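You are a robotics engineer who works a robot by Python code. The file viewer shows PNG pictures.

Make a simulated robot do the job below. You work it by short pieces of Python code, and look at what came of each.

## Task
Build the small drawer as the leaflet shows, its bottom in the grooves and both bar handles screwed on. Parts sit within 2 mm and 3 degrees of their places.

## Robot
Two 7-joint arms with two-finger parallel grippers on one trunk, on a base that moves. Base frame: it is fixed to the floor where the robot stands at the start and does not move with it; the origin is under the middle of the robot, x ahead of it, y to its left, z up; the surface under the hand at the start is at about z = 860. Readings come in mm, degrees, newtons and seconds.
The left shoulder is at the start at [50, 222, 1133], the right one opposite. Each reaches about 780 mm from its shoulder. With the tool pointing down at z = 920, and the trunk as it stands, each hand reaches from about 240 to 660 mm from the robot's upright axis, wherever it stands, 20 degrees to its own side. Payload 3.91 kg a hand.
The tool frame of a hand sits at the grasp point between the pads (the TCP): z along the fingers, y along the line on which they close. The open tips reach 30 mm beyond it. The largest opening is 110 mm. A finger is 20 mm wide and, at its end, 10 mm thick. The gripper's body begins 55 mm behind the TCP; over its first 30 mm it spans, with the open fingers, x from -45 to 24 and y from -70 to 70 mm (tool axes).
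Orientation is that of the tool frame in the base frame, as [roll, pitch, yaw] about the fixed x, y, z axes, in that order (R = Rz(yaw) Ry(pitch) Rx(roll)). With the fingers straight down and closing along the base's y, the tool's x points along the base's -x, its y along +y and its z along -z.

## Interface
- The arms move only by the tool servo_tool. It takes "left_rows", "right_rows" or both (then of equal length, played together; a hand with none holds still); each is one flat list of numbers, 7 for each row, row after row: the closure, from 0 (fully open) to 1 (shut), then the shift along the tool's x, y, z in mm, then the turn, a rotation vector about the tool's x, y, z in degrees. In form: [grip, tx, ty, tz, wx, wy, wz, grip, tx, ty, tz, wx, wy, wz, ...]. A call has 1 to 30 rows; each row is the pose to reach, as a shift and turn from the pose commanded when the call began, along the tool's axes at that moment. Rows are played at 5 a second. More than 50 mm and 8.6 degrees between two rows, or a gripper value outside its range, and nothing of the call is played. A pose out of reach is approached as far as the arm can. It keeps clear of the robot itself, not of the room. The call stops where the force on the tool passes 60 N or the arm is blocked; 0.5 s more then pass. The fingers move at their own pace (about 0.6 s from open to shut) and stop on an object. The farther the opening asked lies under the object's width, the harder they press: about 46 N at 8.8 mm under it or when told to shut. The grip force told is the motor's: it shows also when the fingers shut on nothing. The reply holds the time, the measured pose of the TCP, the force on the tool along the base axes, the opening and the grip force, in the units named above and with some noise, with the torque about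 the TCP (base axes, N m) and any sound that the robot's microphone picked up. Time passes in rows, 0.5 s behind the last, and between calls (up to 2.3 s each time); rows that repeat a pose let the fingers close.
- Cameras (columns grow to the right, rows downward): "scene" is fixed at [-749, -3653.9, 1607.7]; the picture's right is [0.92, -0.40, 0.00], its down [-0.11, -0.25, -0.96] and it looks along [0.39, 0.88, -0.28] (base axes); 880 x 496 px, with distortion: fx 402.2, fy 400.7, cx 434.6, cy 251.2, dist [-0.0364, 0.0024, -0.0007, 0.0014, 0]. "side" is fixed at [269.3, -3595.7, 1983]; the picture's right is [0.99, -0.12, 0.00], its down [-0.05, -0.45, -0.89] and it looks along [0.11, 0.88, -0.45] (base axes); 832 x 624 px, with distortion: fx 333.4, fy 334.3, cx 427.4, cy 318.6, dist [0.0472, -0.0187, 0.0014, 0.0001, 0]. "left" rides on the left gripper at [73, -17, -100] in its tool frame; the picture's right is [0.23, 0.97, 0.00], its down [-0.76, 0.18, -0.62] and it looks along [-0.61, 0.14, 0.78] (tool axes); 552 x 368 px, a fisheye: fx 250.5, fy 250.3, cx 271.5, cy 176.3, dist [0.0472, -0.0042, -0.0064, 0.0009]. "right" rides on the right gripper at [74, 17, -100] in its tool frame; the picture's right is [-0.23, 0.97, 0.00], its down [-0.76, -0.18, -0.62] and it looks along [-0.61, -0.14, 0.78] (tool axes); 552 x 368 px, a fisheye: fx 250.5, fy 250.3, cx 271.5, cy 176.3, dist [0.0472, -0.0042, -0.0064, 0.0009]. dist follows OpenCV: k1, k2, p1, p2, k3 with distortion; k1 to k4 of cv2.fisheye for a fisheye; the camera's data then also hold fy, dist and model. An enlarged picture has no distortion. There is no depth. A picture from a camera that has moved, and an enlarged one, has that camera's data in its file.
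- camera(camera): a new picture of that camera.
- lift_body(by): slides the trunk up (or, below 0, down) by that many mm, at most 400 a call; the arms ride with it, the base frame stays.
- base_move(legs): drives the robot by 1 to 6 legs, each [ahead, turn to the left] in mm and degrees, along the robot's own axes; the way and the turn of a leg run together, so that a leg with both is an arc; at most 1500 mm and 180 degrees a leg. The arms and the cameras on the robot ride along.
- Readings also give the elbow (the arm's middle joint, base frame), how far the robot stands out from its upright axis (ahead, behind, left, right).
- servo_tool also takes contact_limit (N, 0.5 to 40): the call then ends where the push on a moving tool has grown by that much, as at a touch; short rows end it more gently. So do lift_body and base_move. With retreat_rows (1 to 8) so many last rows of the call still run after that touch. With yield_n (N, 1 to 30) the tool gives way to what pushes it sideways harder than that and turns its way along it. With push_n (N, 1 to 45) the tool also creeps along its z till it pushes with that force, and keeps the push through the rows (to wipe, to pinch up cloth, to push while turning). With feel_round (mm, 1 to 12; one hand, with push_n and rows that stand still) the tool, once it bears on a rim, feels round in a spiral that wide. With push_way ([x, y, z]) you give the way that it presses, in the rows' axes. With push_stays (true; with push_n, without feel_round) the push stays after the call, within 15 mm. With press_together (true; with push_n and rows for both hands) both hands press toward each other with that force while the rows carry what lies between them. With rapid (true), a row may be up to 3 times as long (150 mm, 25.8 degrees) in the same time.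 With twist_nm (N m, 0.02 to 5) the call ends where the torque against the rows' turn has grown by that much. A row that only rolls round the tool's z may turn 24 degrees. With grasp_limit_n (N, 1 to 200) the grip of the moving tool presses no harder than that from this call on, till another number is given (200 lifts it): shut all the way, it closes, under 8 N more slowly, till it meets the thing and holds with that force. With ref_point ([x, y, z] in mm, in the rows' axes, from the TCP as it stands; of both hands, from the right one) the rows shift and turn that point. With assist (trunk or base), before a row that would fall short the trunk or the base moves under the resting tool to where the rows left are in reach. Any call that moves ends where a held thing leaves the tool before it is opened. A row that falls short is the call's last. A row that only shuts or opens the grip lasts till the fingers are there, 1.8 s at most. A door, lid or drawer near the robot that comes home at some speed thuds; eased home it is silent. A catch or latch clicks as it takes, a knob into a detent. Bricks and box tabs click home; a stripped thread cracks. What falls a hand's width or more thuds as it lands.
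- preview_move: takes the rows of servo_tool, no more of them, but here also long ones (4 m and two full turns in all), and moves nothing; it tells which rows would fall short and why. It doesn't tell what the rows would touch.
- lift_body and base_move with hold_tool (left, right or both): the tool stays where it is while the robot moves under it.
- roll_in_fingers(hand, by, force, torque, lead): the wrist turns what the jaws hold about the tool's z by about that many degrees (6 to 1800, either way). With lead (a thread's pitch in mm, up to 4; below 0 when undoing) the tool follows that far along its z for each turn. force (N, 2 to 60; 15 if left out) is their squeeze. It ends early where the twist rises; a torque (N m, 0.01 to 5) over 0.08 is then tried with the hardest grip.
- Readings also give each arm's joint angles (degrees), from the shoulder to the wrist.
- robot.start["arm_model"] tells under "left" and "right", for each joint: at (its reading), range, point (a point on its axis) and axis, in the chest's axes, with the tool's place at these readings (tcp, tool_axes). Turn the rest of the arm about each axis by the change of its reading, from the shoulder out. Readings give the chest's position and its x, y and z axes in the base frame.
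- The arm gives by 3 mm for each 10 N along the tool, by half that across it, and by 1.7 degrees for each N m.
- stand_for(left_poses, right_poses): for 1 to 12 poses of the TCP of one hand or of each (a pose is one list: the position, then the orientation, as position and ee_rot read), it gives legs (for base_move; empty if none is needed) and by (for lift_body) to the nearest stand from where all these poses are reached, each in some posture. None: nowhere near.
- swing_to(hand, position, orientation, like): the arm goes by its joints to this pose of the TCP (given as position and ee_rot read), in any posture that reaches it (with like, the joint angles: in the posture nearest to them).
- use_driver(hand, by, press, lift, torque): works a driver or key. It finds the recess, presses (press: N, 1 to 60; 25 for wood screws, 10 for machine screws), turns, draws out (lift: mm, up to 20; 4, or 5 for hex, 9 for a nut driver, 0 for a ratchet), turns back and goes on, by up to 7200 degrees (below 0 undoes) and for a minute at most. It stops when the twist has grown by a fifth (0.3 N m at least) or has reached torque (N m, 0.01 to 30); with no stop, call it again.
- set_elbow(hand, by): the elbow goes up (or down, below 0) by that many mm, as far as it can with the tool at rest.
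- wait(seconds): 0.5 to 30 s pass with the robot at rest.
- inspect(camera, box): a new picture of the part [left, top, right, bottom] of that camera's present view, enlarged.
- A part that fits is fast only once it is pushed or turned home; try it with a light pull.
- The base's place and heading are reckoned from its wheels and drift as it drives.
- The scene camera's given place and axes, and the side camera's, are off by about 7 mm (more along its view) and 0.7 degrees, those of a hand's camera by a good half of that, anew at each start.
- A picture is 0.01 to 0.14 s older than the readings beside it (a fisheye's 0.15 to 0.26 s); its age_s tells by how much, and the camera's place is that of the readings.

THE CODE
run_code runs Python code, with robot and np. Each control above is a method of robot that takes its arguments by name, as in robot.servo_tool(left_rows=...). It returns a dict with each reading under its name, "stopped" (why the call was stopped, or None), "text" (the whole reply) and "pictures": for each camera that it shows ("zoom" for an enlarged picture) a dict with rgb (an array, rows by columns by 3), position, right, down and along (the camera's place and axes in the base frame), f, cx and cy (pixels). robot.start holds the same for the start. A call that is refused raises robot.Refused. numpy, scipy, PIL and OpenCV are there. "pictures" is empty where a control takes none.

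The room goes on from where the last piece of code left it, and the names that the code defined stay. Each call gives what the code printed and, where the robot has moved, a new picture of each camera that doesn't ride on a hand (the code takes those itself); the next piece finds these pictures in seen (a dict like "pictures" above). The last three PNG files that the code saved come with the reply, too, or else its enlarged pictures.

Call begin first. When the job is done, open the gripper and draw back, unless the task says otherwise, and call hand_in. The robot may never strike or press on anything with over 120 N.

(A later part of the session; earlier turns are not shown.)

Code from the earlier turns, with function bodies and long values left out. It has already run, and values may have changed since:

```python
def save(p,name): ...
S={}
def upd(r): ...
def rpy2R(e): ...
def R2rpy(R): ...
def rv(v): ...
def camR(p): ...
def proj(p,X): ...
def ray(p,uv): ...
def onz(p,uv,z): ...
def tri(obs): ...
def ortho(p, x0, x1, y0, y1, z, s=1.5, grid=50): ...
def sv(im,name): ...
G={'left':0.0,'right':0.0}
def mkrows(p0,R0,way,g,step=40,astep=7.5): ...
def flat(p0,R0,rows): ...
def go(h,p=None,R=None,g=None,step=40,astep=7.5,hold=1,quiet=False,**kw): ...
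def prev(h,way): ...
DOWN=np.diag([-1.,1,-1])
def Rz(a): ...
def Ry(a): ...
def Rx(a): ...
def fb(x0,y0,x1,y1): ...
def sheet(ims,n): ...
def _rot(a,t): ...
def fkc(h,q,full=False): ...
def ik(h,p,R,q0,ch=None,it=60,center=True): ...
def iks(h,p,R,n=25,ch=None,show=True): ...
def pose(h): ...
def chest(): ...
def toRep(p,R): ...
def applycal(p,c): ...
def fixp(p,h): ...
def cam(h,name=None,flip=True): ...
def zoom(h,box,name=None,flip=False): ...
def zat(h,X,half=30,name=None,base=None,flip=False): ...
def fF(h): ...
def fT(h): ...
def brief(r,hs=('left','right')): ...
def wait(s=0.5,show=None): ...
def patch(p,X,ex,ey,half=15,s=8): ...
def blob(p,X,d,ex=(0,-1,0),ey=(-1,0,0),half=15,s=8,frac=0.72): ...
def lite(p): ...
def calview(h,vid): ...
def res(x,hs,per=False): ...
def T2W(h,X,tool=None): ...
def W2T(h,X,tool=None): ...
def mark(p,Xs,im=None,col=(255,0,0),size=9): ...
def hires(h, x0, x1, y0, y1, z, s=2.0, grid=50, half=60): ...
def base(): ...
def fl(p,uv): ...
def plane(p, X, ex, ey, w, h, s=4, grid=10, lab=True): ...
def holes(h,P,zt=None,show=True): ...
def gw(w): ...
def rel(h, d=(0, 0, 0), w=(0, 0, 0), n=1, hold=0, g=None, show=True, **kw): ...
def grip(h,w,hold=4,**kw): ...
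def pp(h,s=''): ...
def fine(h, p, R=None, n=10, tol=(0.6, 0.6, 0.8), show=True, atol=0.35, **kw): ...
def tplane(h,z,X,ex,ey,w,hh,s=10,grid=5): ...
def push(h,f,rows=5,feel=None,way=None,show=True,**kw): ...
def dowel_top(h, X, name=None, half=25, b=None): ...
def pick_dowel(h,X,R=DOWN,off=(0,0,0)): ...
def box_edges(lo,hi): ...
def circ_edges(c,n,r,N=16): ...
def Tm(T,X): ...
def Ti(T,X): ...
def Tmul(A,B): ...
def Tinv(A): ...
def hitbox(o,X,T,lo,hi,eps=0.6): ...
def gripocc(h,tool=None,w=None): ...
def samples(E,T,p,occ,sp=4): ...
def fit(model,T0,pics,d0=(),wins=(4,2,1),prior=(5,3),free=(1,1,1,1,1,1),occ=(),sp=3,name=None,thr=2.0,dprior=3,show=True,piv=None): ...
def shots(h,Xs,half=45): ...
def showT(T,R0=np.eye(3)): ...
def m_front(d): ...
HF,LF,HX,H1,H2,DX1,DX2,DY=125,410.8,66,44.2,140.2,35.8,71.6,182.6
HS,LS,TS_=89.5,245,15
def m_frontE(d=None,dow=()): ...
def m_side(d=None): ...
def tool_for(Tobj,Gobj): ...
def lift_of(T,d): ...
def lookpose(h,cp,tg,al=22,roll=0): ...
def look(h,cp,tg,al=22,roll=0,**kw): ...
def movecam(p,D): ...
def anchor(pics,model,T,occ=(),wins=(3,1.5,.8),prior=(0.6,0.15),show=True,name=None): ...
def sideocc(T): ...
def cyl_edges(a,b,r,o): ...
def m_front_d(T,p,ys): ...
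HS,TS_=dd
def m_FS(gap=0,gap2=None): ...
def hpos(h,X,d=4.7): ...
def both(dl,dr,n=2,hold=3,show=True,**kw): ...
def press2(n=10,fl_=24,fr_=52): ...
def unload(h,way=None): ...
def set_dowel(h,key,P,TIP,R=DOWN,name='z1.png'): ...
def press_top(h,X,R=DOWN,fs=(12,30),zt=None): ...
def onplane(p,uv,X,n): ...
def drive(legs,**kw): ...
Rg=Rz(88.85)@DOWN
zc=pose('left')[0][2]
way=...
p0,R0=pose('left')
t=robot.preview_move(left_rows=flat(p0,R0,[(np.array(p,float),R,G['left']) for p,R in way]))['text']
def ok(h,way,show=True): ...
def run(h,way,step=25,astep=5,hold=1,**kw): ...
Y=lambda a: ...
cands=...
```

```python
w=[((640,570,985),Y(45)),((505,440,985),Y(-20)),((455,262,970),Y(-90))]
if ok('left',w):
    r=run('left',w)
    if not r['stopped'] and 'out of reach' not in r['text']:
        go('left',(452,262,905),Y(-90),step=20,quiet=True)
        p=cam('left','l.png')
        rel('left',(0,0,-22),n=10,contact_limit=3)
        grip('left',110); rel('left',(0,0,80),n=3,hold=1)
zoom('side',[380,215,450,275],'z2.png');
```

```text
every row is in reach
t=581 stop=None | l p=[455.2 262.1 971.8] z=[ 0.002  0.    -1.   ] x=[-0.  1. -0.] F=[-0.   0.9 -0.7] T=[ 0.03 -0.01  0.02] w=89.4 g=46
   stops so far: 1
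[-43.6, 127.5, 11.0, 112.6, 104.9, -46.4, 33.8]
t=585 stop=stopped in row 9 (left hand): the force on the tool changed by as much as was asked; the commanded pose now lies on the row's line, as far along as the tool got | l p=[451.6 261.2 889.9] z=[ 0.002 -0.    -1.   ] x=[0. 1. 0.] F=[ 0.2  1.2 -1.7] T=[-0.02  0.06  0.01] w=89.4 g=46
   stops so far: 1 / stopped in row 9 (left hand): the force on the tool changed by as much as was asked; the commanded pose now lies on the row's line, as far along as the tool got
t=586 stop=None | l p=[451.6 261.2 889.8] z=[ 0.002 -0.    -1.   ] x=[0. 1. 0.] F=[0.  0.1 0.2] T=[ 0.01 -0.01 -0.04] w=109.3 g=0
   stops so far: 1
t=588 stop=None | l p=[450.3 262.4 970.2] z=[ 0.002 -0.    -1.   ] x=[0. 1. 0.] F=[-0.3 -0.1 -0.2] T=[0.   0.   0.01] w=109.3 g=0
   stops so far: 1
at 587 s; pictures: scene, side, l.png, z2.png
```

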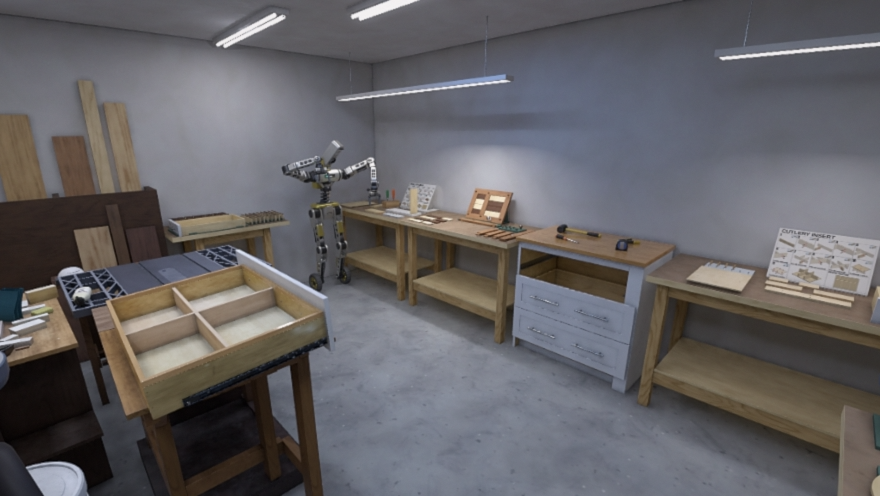

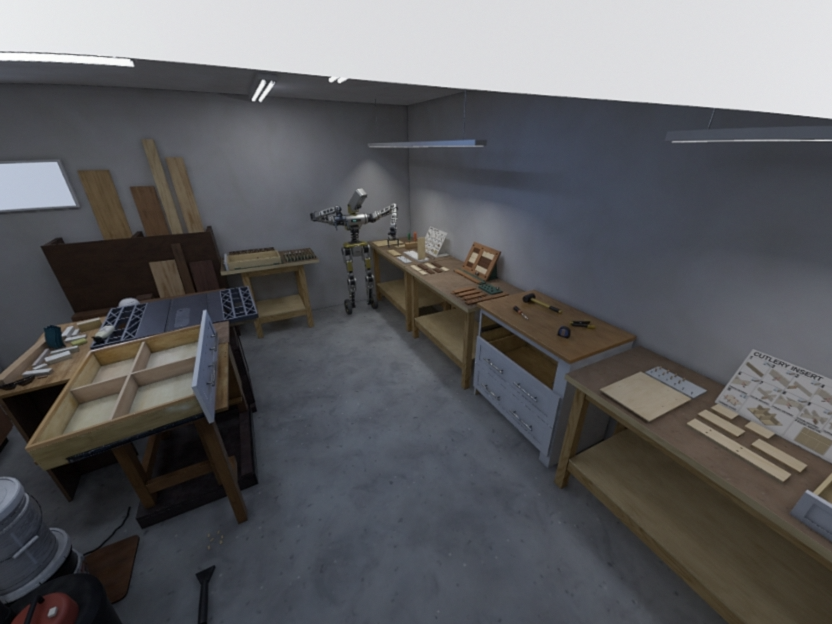

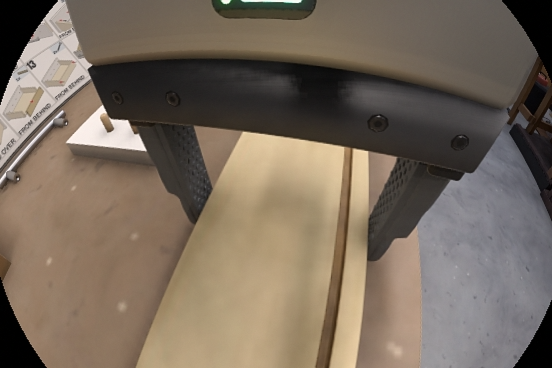

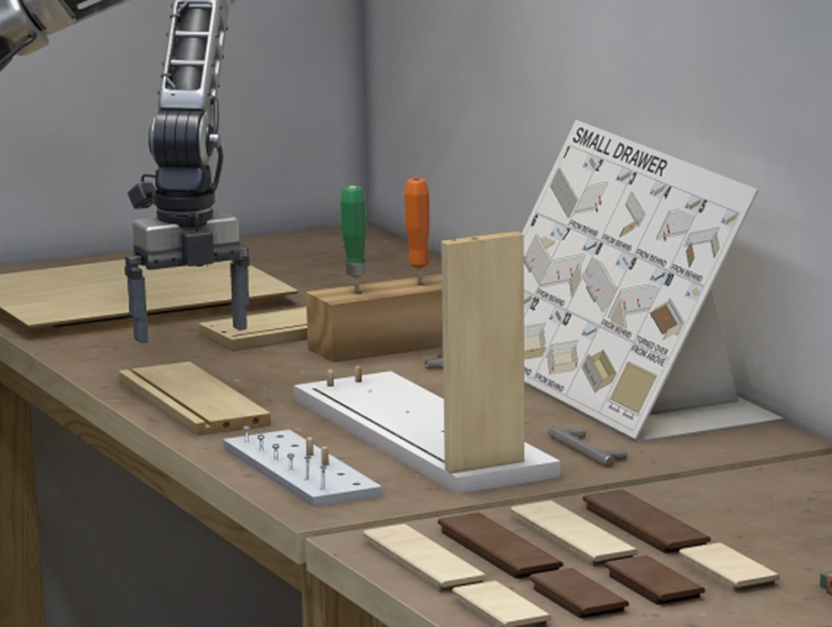

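```python
def swing(h,p,R,like):
    pp_,ee=toRep(p,R)
    try:
        r=upd(robot.swing_to(hand=h,position=pp_,orientation=ee,like=[float(x) for x in like])); brief(r,(h,)); print(S[h+'_joint angles']); return r
    except robot.Refused as e: print('refused',e)
run('left',[((380,220,1240),Rz(-88)@Ry(-20)@DOWN)],step=40,astep=7)
drive([[base()[1]-95,0]]); print(S['left_joint angles'])
b=base(); drive([[0,-b[2]]])
p,R=pose('left'); iks('left',p,R)
```

```text
t=590 stop=None | l p=[ 381.3  219.4 1239.9] z=[ 0.015 -0.338 -0.941] x=[-0.03  0.94 -0.34] F=[ 0.3  0.1 -0.2] T=[0.02 0.   0.02] w=109.3 g=0
   stops so far: 1
[-10.6, 134.5, 26.3, 113.0, 121.8, -66.5, 38.7]
t=593 stop=None | l p=[ 389.7 -326.4 1241.7] z=[ 0.013 -0.339 -0.941] x=[-0.03  0.94 -0.34] F=[ 0.3  0.4 -1.1] T=[-0.   -0.01  0.  ] w=109.3 g=0 | r p=[-140.9 -338.  1242.5] z=[ 0.002 -0.424 -0.906] x=[-0.01  0.91 -0.42] F=[-0.1 -0.2 -0.6] T=[-0.    0.02 -0.02] w=109.8 g=0
   stops so far: 1
base [104.91  87.07 -88.9 ] out [442.0, 293.0, 503.0, 538.0]
[-10.6, 134.5, 26.3, 113.0, 121.7, -66.5, 38.7]
t=597 stop=None | l p=[ 517.3  368.7 1240.6] z=[ 0.339  0.009 -0.941] x=[-0.94 -0.02 -0.34] F=[ 0.3 -1.3 -0.6] T=[ 0.   -0.02  0.01] w=109.3 g=0 | r p=[ 527.9 -162.3 1241.4] z=[ 0.421  0.    -0.907] x=[-0.91 -0.01 -0.42] F=[ 0.7  0.4 -0.2] T=[ 0.02  0.03 -0.01] w=109.8 g=0
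   stops so far: 1
base [101.29  87.96   0.4 ] out [441.0, 293.0, 503.0, 538.0]
   left [-23. 123.  45. 113. 111. -79.  45.] margin 24 elbow [ 232.  550. 1393.]
   left [ 127.   64.  -98.  113.  -80.   95. -130.] margin 20 elbow [ 269.  569. 1325.]
at 597 s; pictures: scene, side
```

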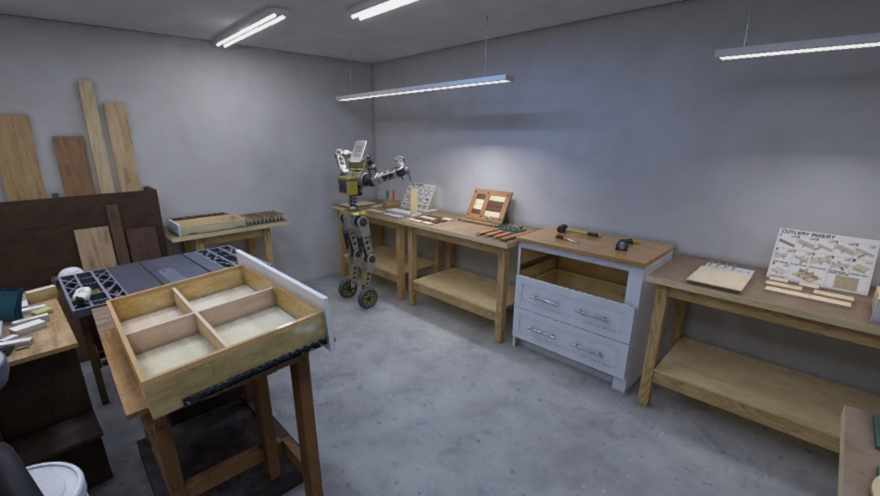

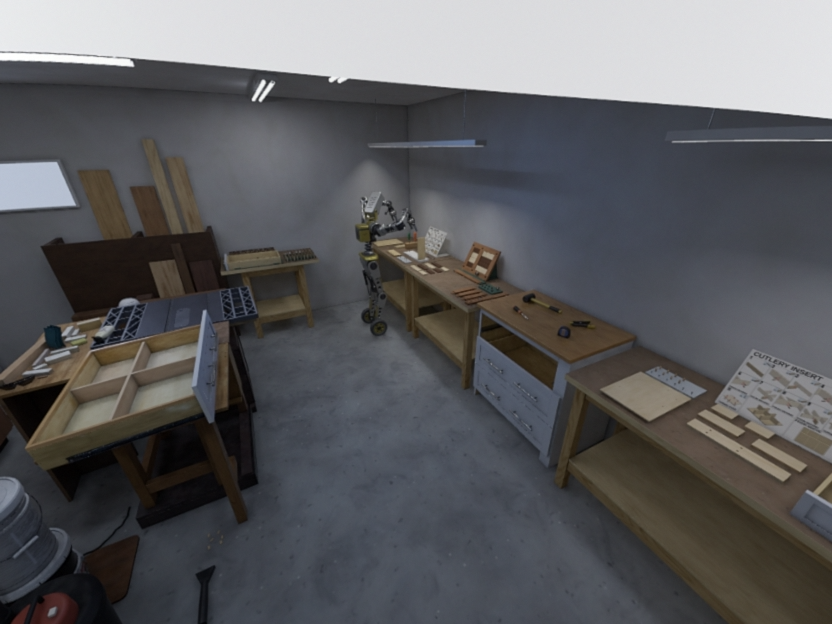

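```python
def brief(r,hs=('left','right')):
    s='t=%.0f stop=%s'%(r.get('t',0),(r.get('stopped') or 'None').split(';')[0][-70:])
    for h in hs:
        p,R=pose(h)
        s+=' | %s p=%s z=%s x=%s F=%s T=%s w=%.1f g=%.0f'%(h[0],np.round(p,1),np.array2string(R[:,2],precision=3),np.round(R[:,0],2),np.round(fF(h),1),np.round(fT(h),2),r[h+'_gripper_width'],r[h+'_grasp_force'])
    known=('t:','left_','right_','trunk','robot x','stands','chest','stopped in','stops so far')
    ex=[x for x in r['text'].split('\n') if x and not x.startswith(known) and 'joints allow' not in x]
    if ex: s+='\n   '+' / '.join(ex)
    print(s)
swing('left',(500,480,1230),Ry(-20)@DOWN,[127,64,-98,113,100,-95,50])
run('right',[((480,0,1200),DOWN),((560,130,1060),DOWN)],step=40,astep=7,hold=3)
PI=shots('right',[(620,-90,877),(620,40,877),(620,180,877)],60)
TF=(np.array([562,20,876.6]),Rz(2.2))
sv(hires('right',480,740,-220,280,876.6,2.2,grid=20,half=60),'o1.png')
run('right',[((452,280,1020),Y(-90))],step=40,astep=7,hold=3)
PS=shots('right',[(452,160,874),(452,260,874),(452,330,874)],60)
Tside=(np.array([407,139,867.5]),np.array([[1,0,0],[0,0,-1],[0,1,0.]]).T)
sv(hires('right',380,540,100,420,874.5,3,grid=20,half=60),'o2.png')
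```

```text
t=602 stop=None | l p=[ 500.5  478.9 1230.4] z=[ 0.342 -0.002 -0.94 ] x=[-0.94  0.   -0.34] F=[ 0.7  0.3 -0.3] T=[ 0.   -0.02  0.01] w=109.3 g=0
[119.0, 80.8, -88.3, 109.6, 95.3, -99.3, 28.6]
t=606 stop=None | r p=[ 558.8  130.5 1059.3] z=[-0.005  0.    -1.   ] x=[-1.    0.01  0.01] F=[-1.2 -0.3  0.2] T=[-0.01  0.    0.01] w=109.8 g=0
[100.3, 4.2, -102.8, 77.4, 103.0, -80.8, 71.9]
t=610 stop=None | r p=[ 455.   274.5 1019.8] z=[-0.004  0.005 -1.   ] x=[-0.05  1.    0.01] F=[-0.3  0.2 -0.7] T=[0.01 0.03 0.01] w=109.8 g=0
   right hand out of reach, approached as far as the arm can: row 13 (row 13: joint 2, 7 at its end (1 is at the shoulder); short by 6.0 mm and 3.0 degrees)
[104.6, -23.2, -112.0, 68.4, 114.2, -70.0, 172.6]
at 610 s; pictures: scene, side, o1.png, o2.png
```

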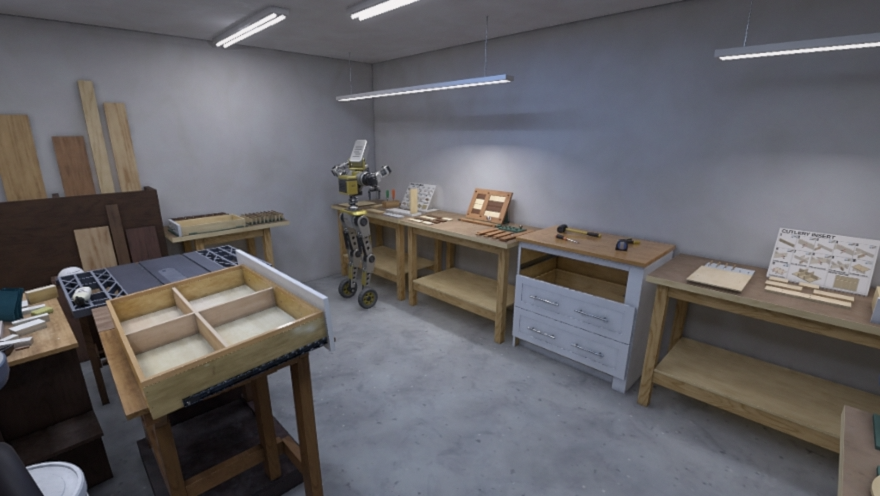

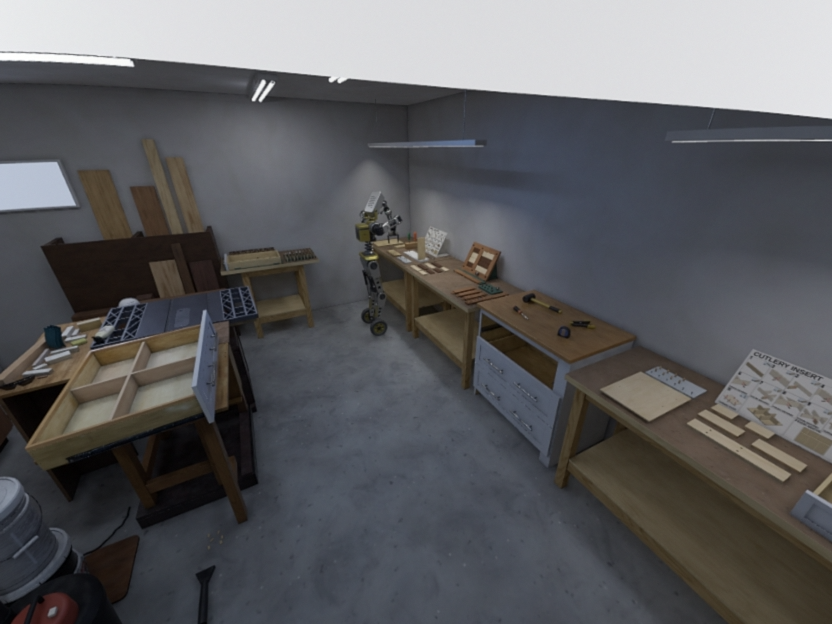

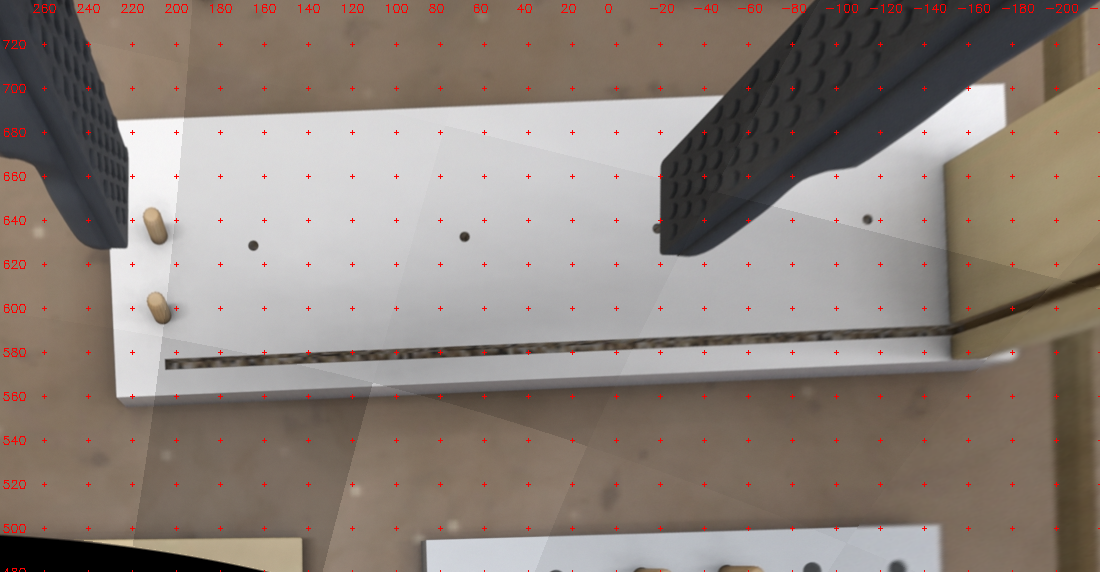

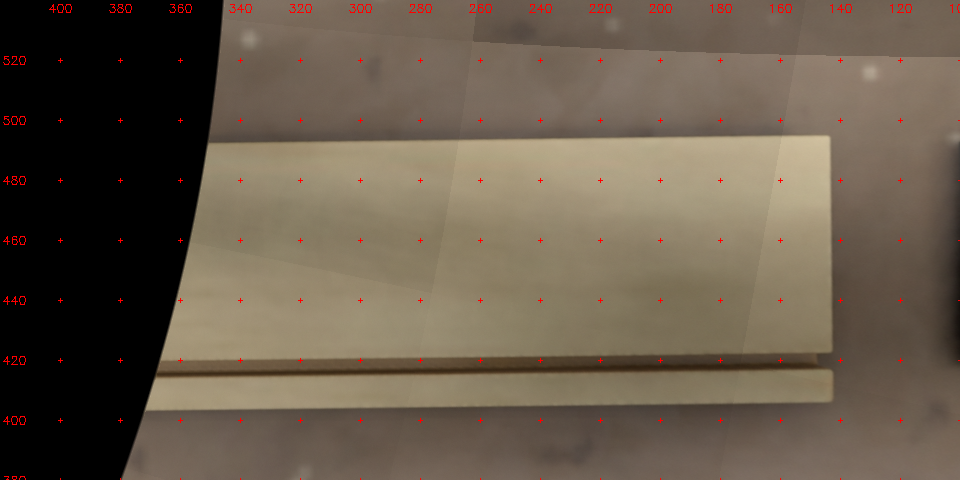

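```python
TF=(np.array([568.5,23.5,876.6]),Rz(2.4))
TF=fit(m_frontE,TF,PI,occ=sideocc(Tmul(TF,(np.array([0,-DY,0.]),np.eye(3)))),free=(1,1,0,0,0,1),wins=(3,1.5,.8)); showT(TF)
Tside=(np.array([406,142.7,867.5]),Rz(0.7)@np.array([[1,0,0],[0,0,-1],[0,1,0.]]).T)
GPg=(Tm(Tside,(44.6,0,122))+[0,0,24],Y(-89.3)); print(GPg[0])
GS=Tmul(Tinv(GPg),Tside); Tt=tool_for(Tmul(TF,(np.array([0,DY,20.]),np.eye(3))),GS); print(Tt[0])
for a in (0,15):
    ch=(chest()[0],Rz(a)@chest()[1]); print('heading',a)
    iks('right',GPg[0],GPg[1],ch=ch); print(); iks('right',Tt[0],Tt[1],ch=ch)
```

```text
fit n=756 med=0.15 in0.4=85% dx [-0.03 -1.57  0.  ] dw [-0.    0.    0.07] dims []
T [568.47  21.93 876.6 ] [0.   0.   2.47]
[449.11 265.24 891.5 ]
[ 606.19  182.3  1018.6 ]
heading 0
   right [  67.  -19.  -97.   63. -110.   81.   -5.] margin 4 elbow [ 407.  -16. 1131.]
   right [ 49. -21. -73.  63.  41. -96. 165.] margin 2 elbow [ 363.  -10. 1065.]

   right [  61.   16.  -84.   61.  -10.   47. -110.] margin 39 elbow [ 413. -198. 1100.]
   right [ 44.   8. -47.  61. -55.  58. -90.] margin 31 elbow [ 371. -162. 1034.]
   right [ 43.   7. -44.  61. 122. -59.  91.] margin 30 elbow [ 369. -159. 1031.]
   right [  81.   12. -124.   61. -138.  -53.   44.] margin 23 elbow [ 447. -176. 1182.]
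heading 15
   right [  72.   -1.  -99.   80. -107.   79.    9.] margin 22 elbow [ 477.  -15. 1144.]
   right [  34.  -11.  -52.   80.   21. -109.  162.] margin 6 elbow [ 359.    1. 1007.]
   right [  79.   -3. -108.   80.   82.  -71. -169.] margin 3 elbow [ 482.   -5. 1179.]

   right [  53.   39.  -75.   81.   -8.   38. -113.] margin 59 elbow [ 447. -230. 1096.]
   right [ 37.  33. -49.  81. -40.  44. -93.] margin 56 elbow [ 413. -213. 1042.]
   right [ 29.  24. -31.  81. 120. -53.  97.] margin 44 elbow [ 385. -183. 1006.]
   right [ 27.  20. -26.  81. -66.  57. -80.] margin 43 elbow [ 376. -169.  996.]
   right [  74.   39. -109.   81.   32.   42. -140.] margin 32 elbow [ 483. -217. 1167.]
at 610 s; pictures: none, as the robot has not moved
```

```python
def goto(u,v,a):
    b=base(); d=np.array([u,v])-b[:2]; L=np.linalg.norm(d)
    if L>8:
        ang=np.degrees(np.arctan2(d[1],d[0])); wrap=lambda x:(x+180)%360-180
        c=[(abs(wrap(ang-b[2]))+abs(wrap(a-ang)),ang,L),(abs(wrap(ang+180-b[2]))+abs(wrap(a-ang-180)),ang+180,-L)]
        _,an,LL=min(c)
        r=upd(robot.base_move(legs=[[0.,float(wrap(an-b[2]))]]))
        if r['stopped']: brief(r); return r
        b=base(); LL=(np.array([u,v])-b[:2])@np.array([np.cos(np.radians(b[2])),np.sin(np.radians(b[2]))])
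        r=upd(robot.base_move(legs=[[float(LL),0.]]))
        if r['stopped']: brief(r); return r
    b=base(); r=upd(robot.base_move(legs=[[0.,float((a-b[2]+180)%360-180)]])); brief(r); print('base',base(),S['stands out']); return r
run('right',[((480,100,1100),Y(-30)),((500,-100,1240),Ry(-20)@DOWN)],step=40,astep=7)
swing('right',(500,-100,1240),Ry(-20)@DOWN,[115,55,-100,113,-80,95,-120])
go('left',(500,350,1240),Ry(-20)@DOWN,quiet=True)
drive([[0,-85]]); drive([[-140,0]]); b=base(); drive([[0,-b[2]]])
```

```text
t=614 stop=None | r p=[ 503.8 -100.5 1239.1] z=[ 0.344  0.004 -0.939] x=[-0.94 -0.   -0.34] F=[ 0.1  0.2 -0.3] T=[-0.01  0.03  0.02] w=109.8 g=0
[130.2, 51.9, -99.4, 118.5, 103.9, -90.0, 66.2]
t=620 stop=None | r p=[ 499.   -99.9 1240.5] z=[ 0.342  0.005 -0.94 ] x=[-0.94 -0.   -0.34] F=[-0.2  0.1 -0.4] T=[0.02 0.   0.01] w=109.8 g=0
[126.0, 52.4, -93.7, 118.8, -77.0, 93.1, -112.9]
t=626 stop=None | l p=[ 405.9 -285.5 1238.1] z=[ 0.029 -0.342 -0.939] x=[-0.08  0.94 -0.34] F=[ 0.2 -0.3  0.2] T=[-0.01 -0.01  0.01] w=109.3 g=0 | r p=[ -44.  -323.7 1241.7] z=[ 0.031 -0.337 -0.941] x=[-0.08  0.94 -0.34] F=[-0.4  0.1  0.2] T=[ 0.01 -0.   -0.01] w=109.8 g=0
base [105.5   86.64 -84.1 ] out [421.0, 293.0, 546.0, 505.0]
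t=627 stop=None | l p=[ 392.4 -142.7 1238.8] z=[ 0.031 -0.344 -0.938] x=[-0.09  0.93 -0.35] F=[0.9 1.3 0. ] T=[-0.    0.02  0.02] w=109.3 g=0 | r p=[ -57.3 -183.5 1242.1] z=[ 0.03  -0.339 -0.94 ] x=[-0.08  0.94 -0.34] F=[-0.5  0.6  0. ] T=[-0.01  0.    0.  ] w=109.8 g=0
base [ 88.15 228.75 -84.2 ] out [420.0, 293.0, 545.0, 505.0]
t=631 stop=None | l p=[ 484.5  494.1 1238.5] z=[ 0.342  0.    -0.94 ] x=[-0.94 -0.   -0.34] F=[-0.2  0.5 -0.2] T=[0.03 0.03 0.01] w=109.3 g=0 | r p=[ 486.4   43.4 1241.6] z=[ 0.34   0.002 -0.94 ] x=[-0.94 -0.   -0.34] F=[-0.1 -0.7  0.6] T=[0.01 0.01 0.  ] w=109.8 g=0
base [ 87.78 228.03   0.9 ] out [421.0, 293.0, 545.0, 505.0]
at 631 s; pictures: scene, side
```

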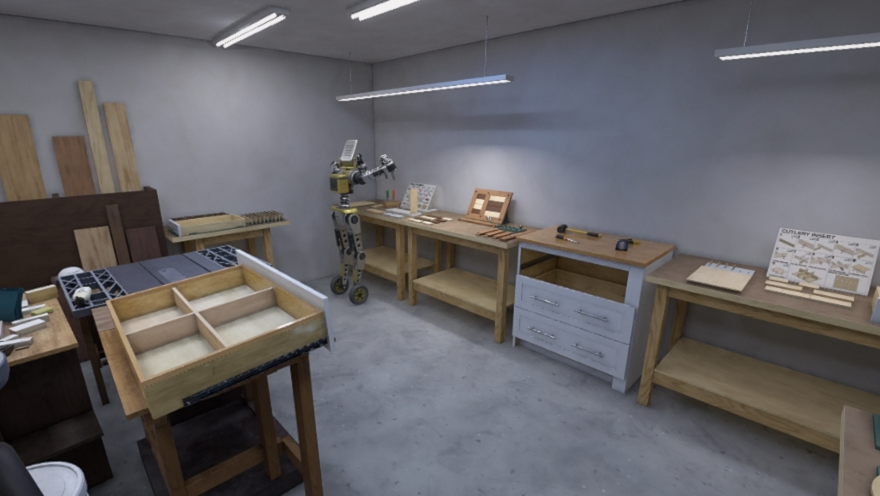

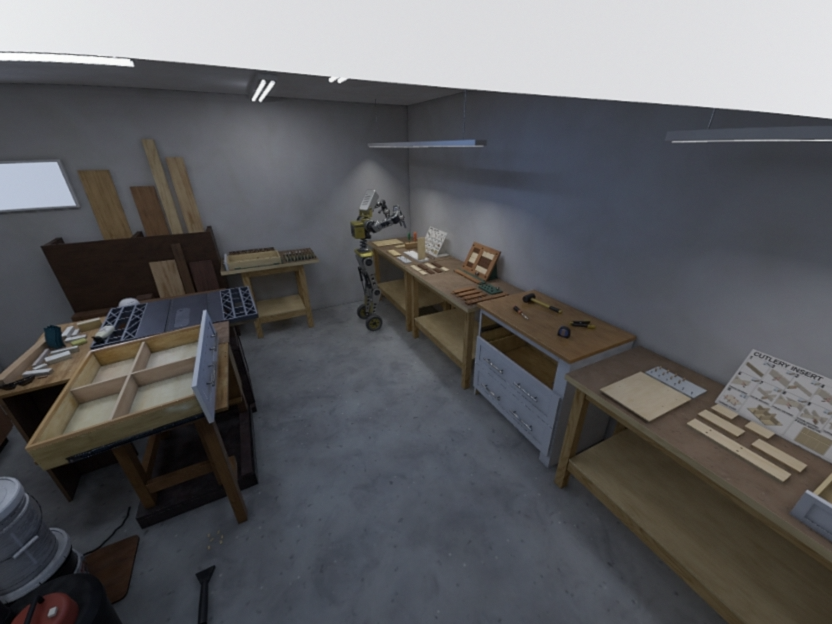

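```python
def rigid2(A,B):
    A=np.array(A)[:,:2];B=np.array(B)[:,:2]; a=A-A.mean(0);b=B-B.mean(0); th=np.arctan2((a[:,0]*b[:,1]-a[:,1]*b[:,0]).sum(),(a*b).sum()); R=Rz(np.degrees(th))
    return (np.r_[B.mean(0)-R[:2,:2]@A.mean(0),0],R)
def find_front(h,T):
    A=[];B=[]; b=cam(h)
    for y in(-H2,-H1,H1,H2):
        X=Tm(T,(HX,y,0)); u,v=proj(b,X)[0]
        if 40<u<512 and 20<v<230:
            Yy,dd,im=blob(zat(h,X,35,base=b),X,4.7,half=25,s=6)
            if Yy is not None: A.append(X);B.append(Yy)
    D=rigid2(A,B); print(len(A),np.round(np.array(B)-Tm(D,A),1).tolist()); return Tmul(D,T)
run('right',[((540,130,1060),DOWN)],step=40,astep=7,hold=3)
TF=find_front('right',TF); showT(TF)
PI=shots('right',[(620,-90,877),(620,40,877),(620,180,877)],60)
TF=fit(m_frontE,TF,PI,occ=sideocc(Tmul(TF,(np.array([0,-DY,0.]),np.eye(3)))),free=(1,1,0,0,0,1),wins=(2,1,.8)); showT(TF)
run('right',[((452,280,1020),Y(-90))],step=40,astep=7,hold=3)
PS=shots('right',[(452,160,874),(452,260,874),(452,330,874)],60)
Tside=fit(m_side,Tside,PS,free=(1,1,0,0,0,1),wins=(10,5,2,1),prior=(20,5),name='f.png'); print(Tside[0],Tside[1][:,0])
```

```text
t=634 stop=None | r p=[ 542.1  129.8 1061.1] z=[-0.003  0.002 -1.   ] x=[-1. -0.  0.] F=[ 0.9  0.  -0.3] T=[-0.01 -0.01  0.04] w=109.8 g=0
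[101.2, 30.1, -103.1, 97.0, -81.0, 81.5, -114.0]
3 [[-0.0, 0.9, 0.0], [-0.0, -0.4, 0.0], [0.0, -0.5, 0.0]]
T [567.36  23.61 876.6 ] [0.   0.   2.26]
fit n=769 med=0.12 in0.4=89% dx [ 0.23 -0.69  0.  ] dw [0.   0.   0.01] dims []
T [567.59  22.93 876.6 ] [0.   0.   2.26]
t=637 stop=None | r p=[ 450.5  280.8 1017.3] z=[ 0.002 -0.007 -1.   ] x=[-0.    1.   -0.01] F=[-0.  -0.1 -0.6] T=[0.   0.   0.04] w=109.8 g=0
[100.6, 4.4, -107.2, 98.1, -81.5, 72.9, 1.5]
fit n=260 med=0.08 in0.4=100% dx [-0.87  0.9   0.  ] dw [ 0.    0.   -0.09] dims []
[405.13 143.6  867.5 ] [1.   0.01 0.  ]
at 637 s; pictures: scene, side, f.png
```

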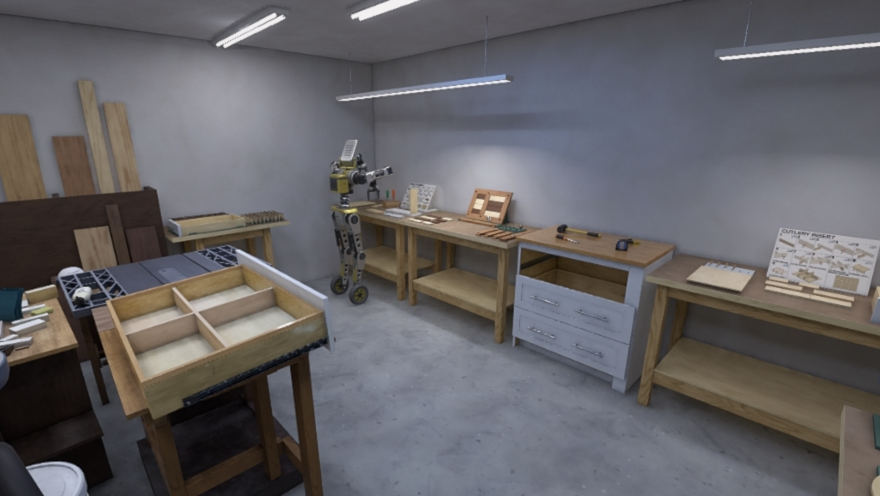

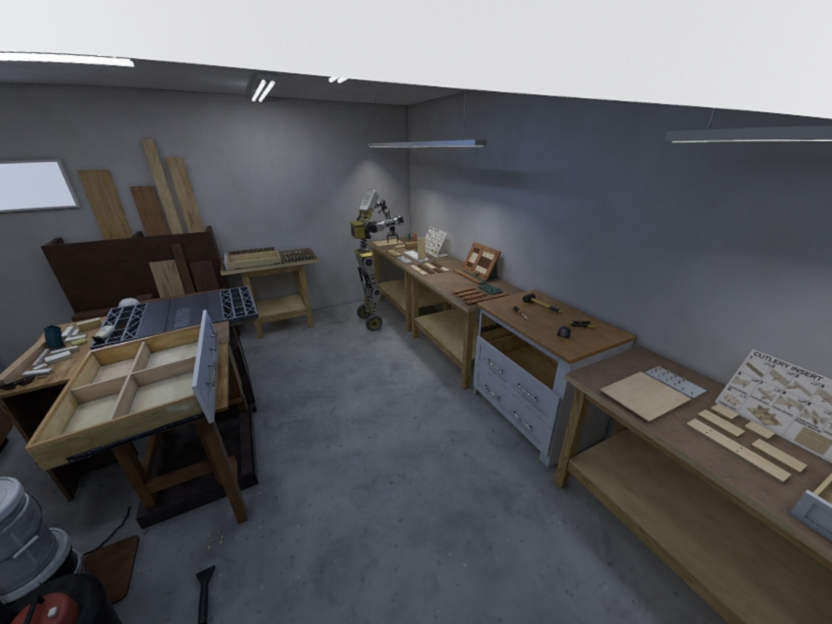

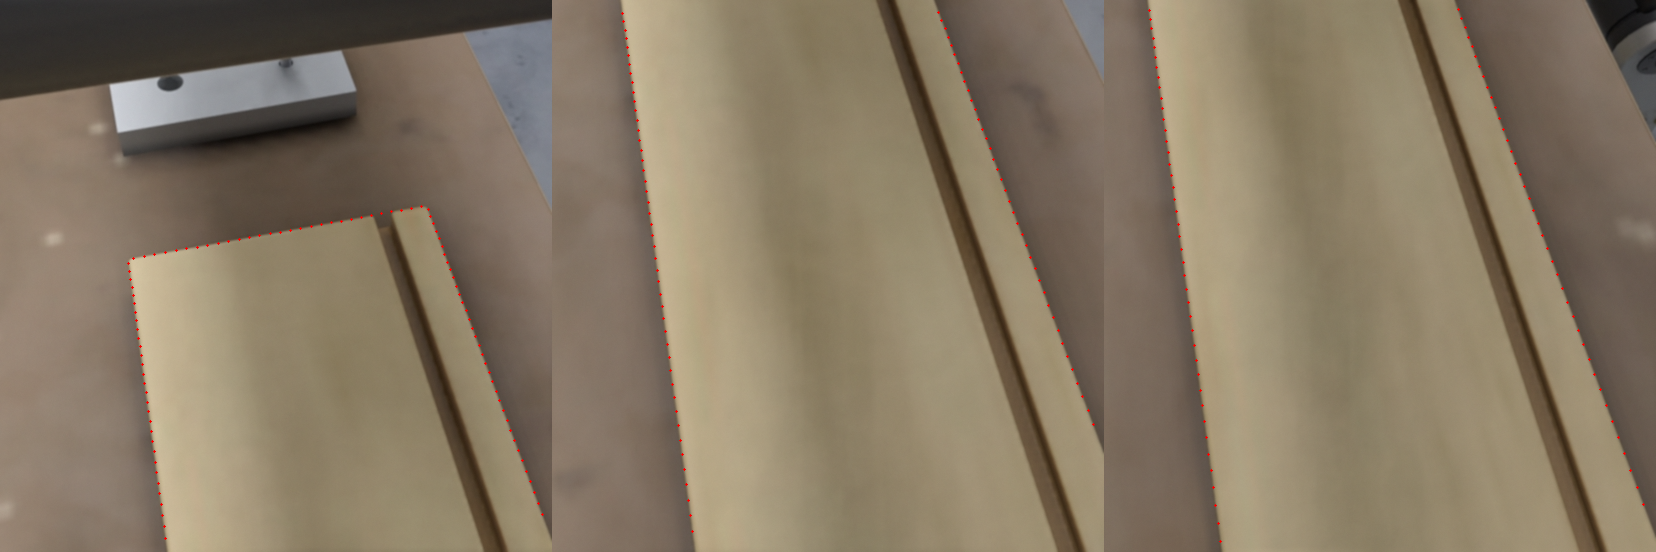

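```python
Rg=Y(-89.4); c=Tm(Tside,(44.6,0,122.5))
fine('right',(c[0]+1.3,c[1],918),Rg,tol=(1.5,2,2))
p=cam('right'); sv(mark(p,Tm(Tside,[(0,-7,122),(HS,-7,122),(0,-7,80),(HS,-7,80)]))[::-1,::-1].copy(),'l.png')
rel('right',(0,0,-32),n=12,contact_limit=3)
if pose('right')[0][2]<896:
    rel('right',(0,0,0.5),hold=1,show=False)
    grip('right',70,hold=5); GP=pose('right'); GS=Tmul(Tinv(GP),Tside)
    rel('right',(0,0,20),n=3,hold=3)
    Tt=tool_for(Tmul(TF,(np.array([0,DY,36.]),np.eye(3))),GS); print(Tt[0])
    w=[((450,265,1070),Rg),((470,230,1100),Tt[1]),(Tt[0]+[0,0,40],Tt[1]),(Tt[0],Tt[1])]
    ok('right',w)
```

```text
tries 1 t=639 stop=None | r p=[450.  264.7 919.2] z=[-0.005  0.002 -1.   ] x=[-0.01  1.    0.  ] F=[-0.9 -0.  -0.3] T=[ 0.   -0.02  0.03] w=109.8 g=0
t=642 stop=12 (right hand): the force on the tool changed by as much as was asked | r p=[451.  267.3 891.5] z=[-0.004  0.002 -1.   ] x=[-0.01  1.    0.  ] F=[ 0.8  0.1 -0.4] T=[ 0.01 -0.03 -0.01] w=109.8 g=0
t=645 stop=None | r p=[451.  266.6 892.1] z=[-0.005 -0.    -1.   ] x=[-0.01  1.   -0.  ] F=[0.8 1.1 0.7] T=[0.   0.06 0.05] w=89.4 g=46
t=646 stop=None | r p=[451.8 266.2 913.9] z=[-0.002 -0.    -1.   ] x=[-0.02  1.   -0.  ] F=[ 0.4 -0.6 -2.2] T=[ 0.01  0.03 -0.02] w=89.4 g=46
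[ 608.48  182.66 1035.14]
every row is in reach
at 646 s; pictures: scene, side, l.png
```

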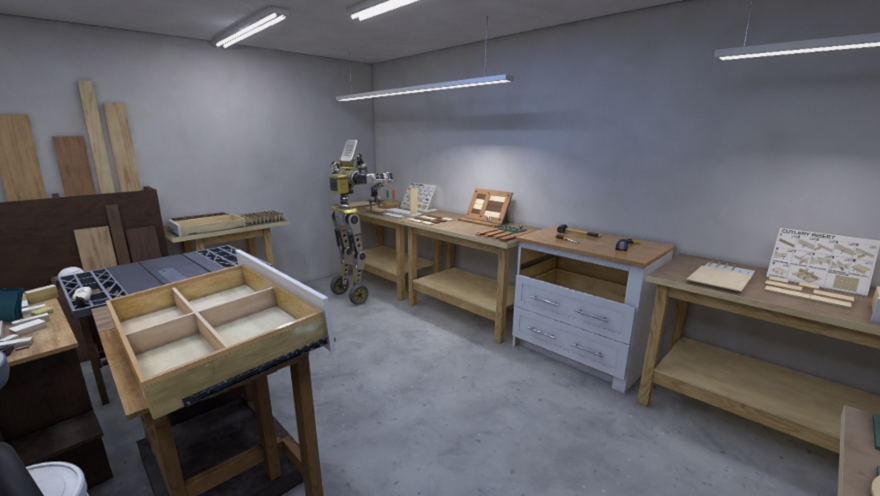

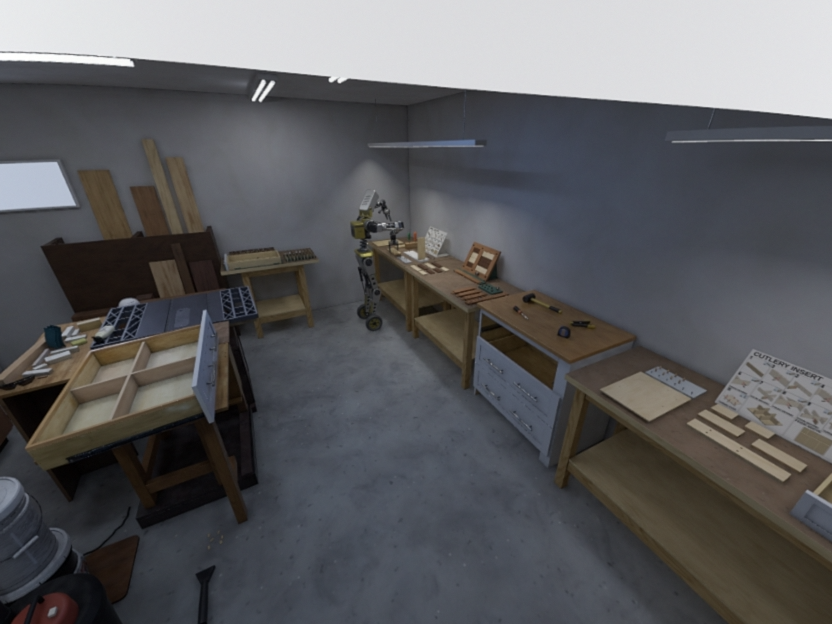

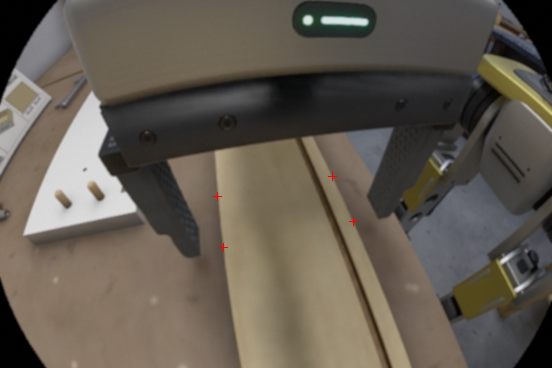

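```python
def armclear(h,T,lo,hi):
    c,C=chest(); _,_,P,_=fkc(h,S[h+'_joint angles'],True); P=P@C.T+c; d=1e9
    for a,b in((P[1],P[3]),(P[3],P[5])):
        X=Ti(T,a+(b-a)*np.linspace(0,1,30)[:,None]); d=min(d,np.linalg.norm(np.maximum(0,np.maximum(np.array(lo)-X,X-np.array(hi))),axis=1).min())
    return round(d)
S1=((0,-DY-7,0),(HS,-DY+7,LS))
for wp in w[:2]+[((540,205,1085),Tt[1])]+w[2:]:
    r=go('right',wp[0],wp[1],step=20,astep=5,quiet=True); cl=armclear('right',TF,*S1); print(S['right_joint angles'],cl)
    if cl<75 or r['stopped']: break
brief(r,('right',))
go('left',(470,450,1100),Rz(-45)@Ry(-20)@DOWN,quiet=True)
look('left',(530,440,1010),(605,205,915)); V1=shots('left',[(605,205,890),(605,205,990)],65)
look('left',(350,250,1010),(590,205,915)); V2=shots('left',[(580,205,890),(580,205,990),(580,100,880)],55)
TS=Tmul(pose('right'),GS); oc=sideocc(TS)+gripocc('right')+sideocc(Tmul(TF,(np.array([0,-DY,0.]),np.eye(3))))
V1a=anchor(V1,m_front_d(TF,V1[0],[DY]),TF,oc,wins=(5,3,1.5,.8)); V2a=anchor(V2,m_front_d(TF,V2[0],[DY]),TF,oc,wins=(5,3,1.5,.8))
TS1=fit(m_side,TS,V1a+V2a,occ=gripocc('right'),wins=(8,4,1.5,.8),name='f.png'); showT(Tmul(Tinv(TF),TS1))
fit(m_front_d(TF,V1a[0],[DY]),TF,V1a[:1]+V2a[:1],occ=oc,free=(0,)*6,wins=(.8,),name='g.png');
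```

```text
[105.8, 8.5, -102.7, 101.3, -76.5, 77.6, -0.3] 279
[41.6, 45.2, -58.6, 111.1, -38.6, 36.5, -82.0] 193
[46.9, 40.0, -57.9, 92.5, -34.1, 49.3, -86.8] 146
[51.8, 32.4, -55.9, 70.7, -32.6, 62.7, -91.0] 111
[49.3, 29.7, -55.9, 65.2, -33.3, 65.2, -96.2] 116
t=656 stop=None | r p=[ 609.1  183.  1037.4] z=[-0.044  0.999 -0.004] x=[-0.01  0.    1.  ] F=[-0.1  0.4 -1.6] T=[-0.03  0.    0.02] w=89.4 g=46
fit n=550 med=0.11 in0.4=92% dx [0.86 0.38 1.86] dw [0.19 0.34 0.11] dims []
fit n=619 med=0.07 in0.4=95% dx [ 2.23 -1.02  0.5 ] dw [ 0.27  0.3  -0.1 ] dims []
fit n=234 med=0.06 in0.4=81% dx [ 1.21  1.37 -3.66] dw [-0.04 -0.74  0.11] dims []
T [  2.02 183.85  34.5 ] [-0.32 -0.86  0.15]
fit n=693 med=0.11 in0.4=93% dx [0. 0. 0.] dw [0. 0. 0.] dims []
at 662 s; pictures: scene, side, f.png, g.png
```

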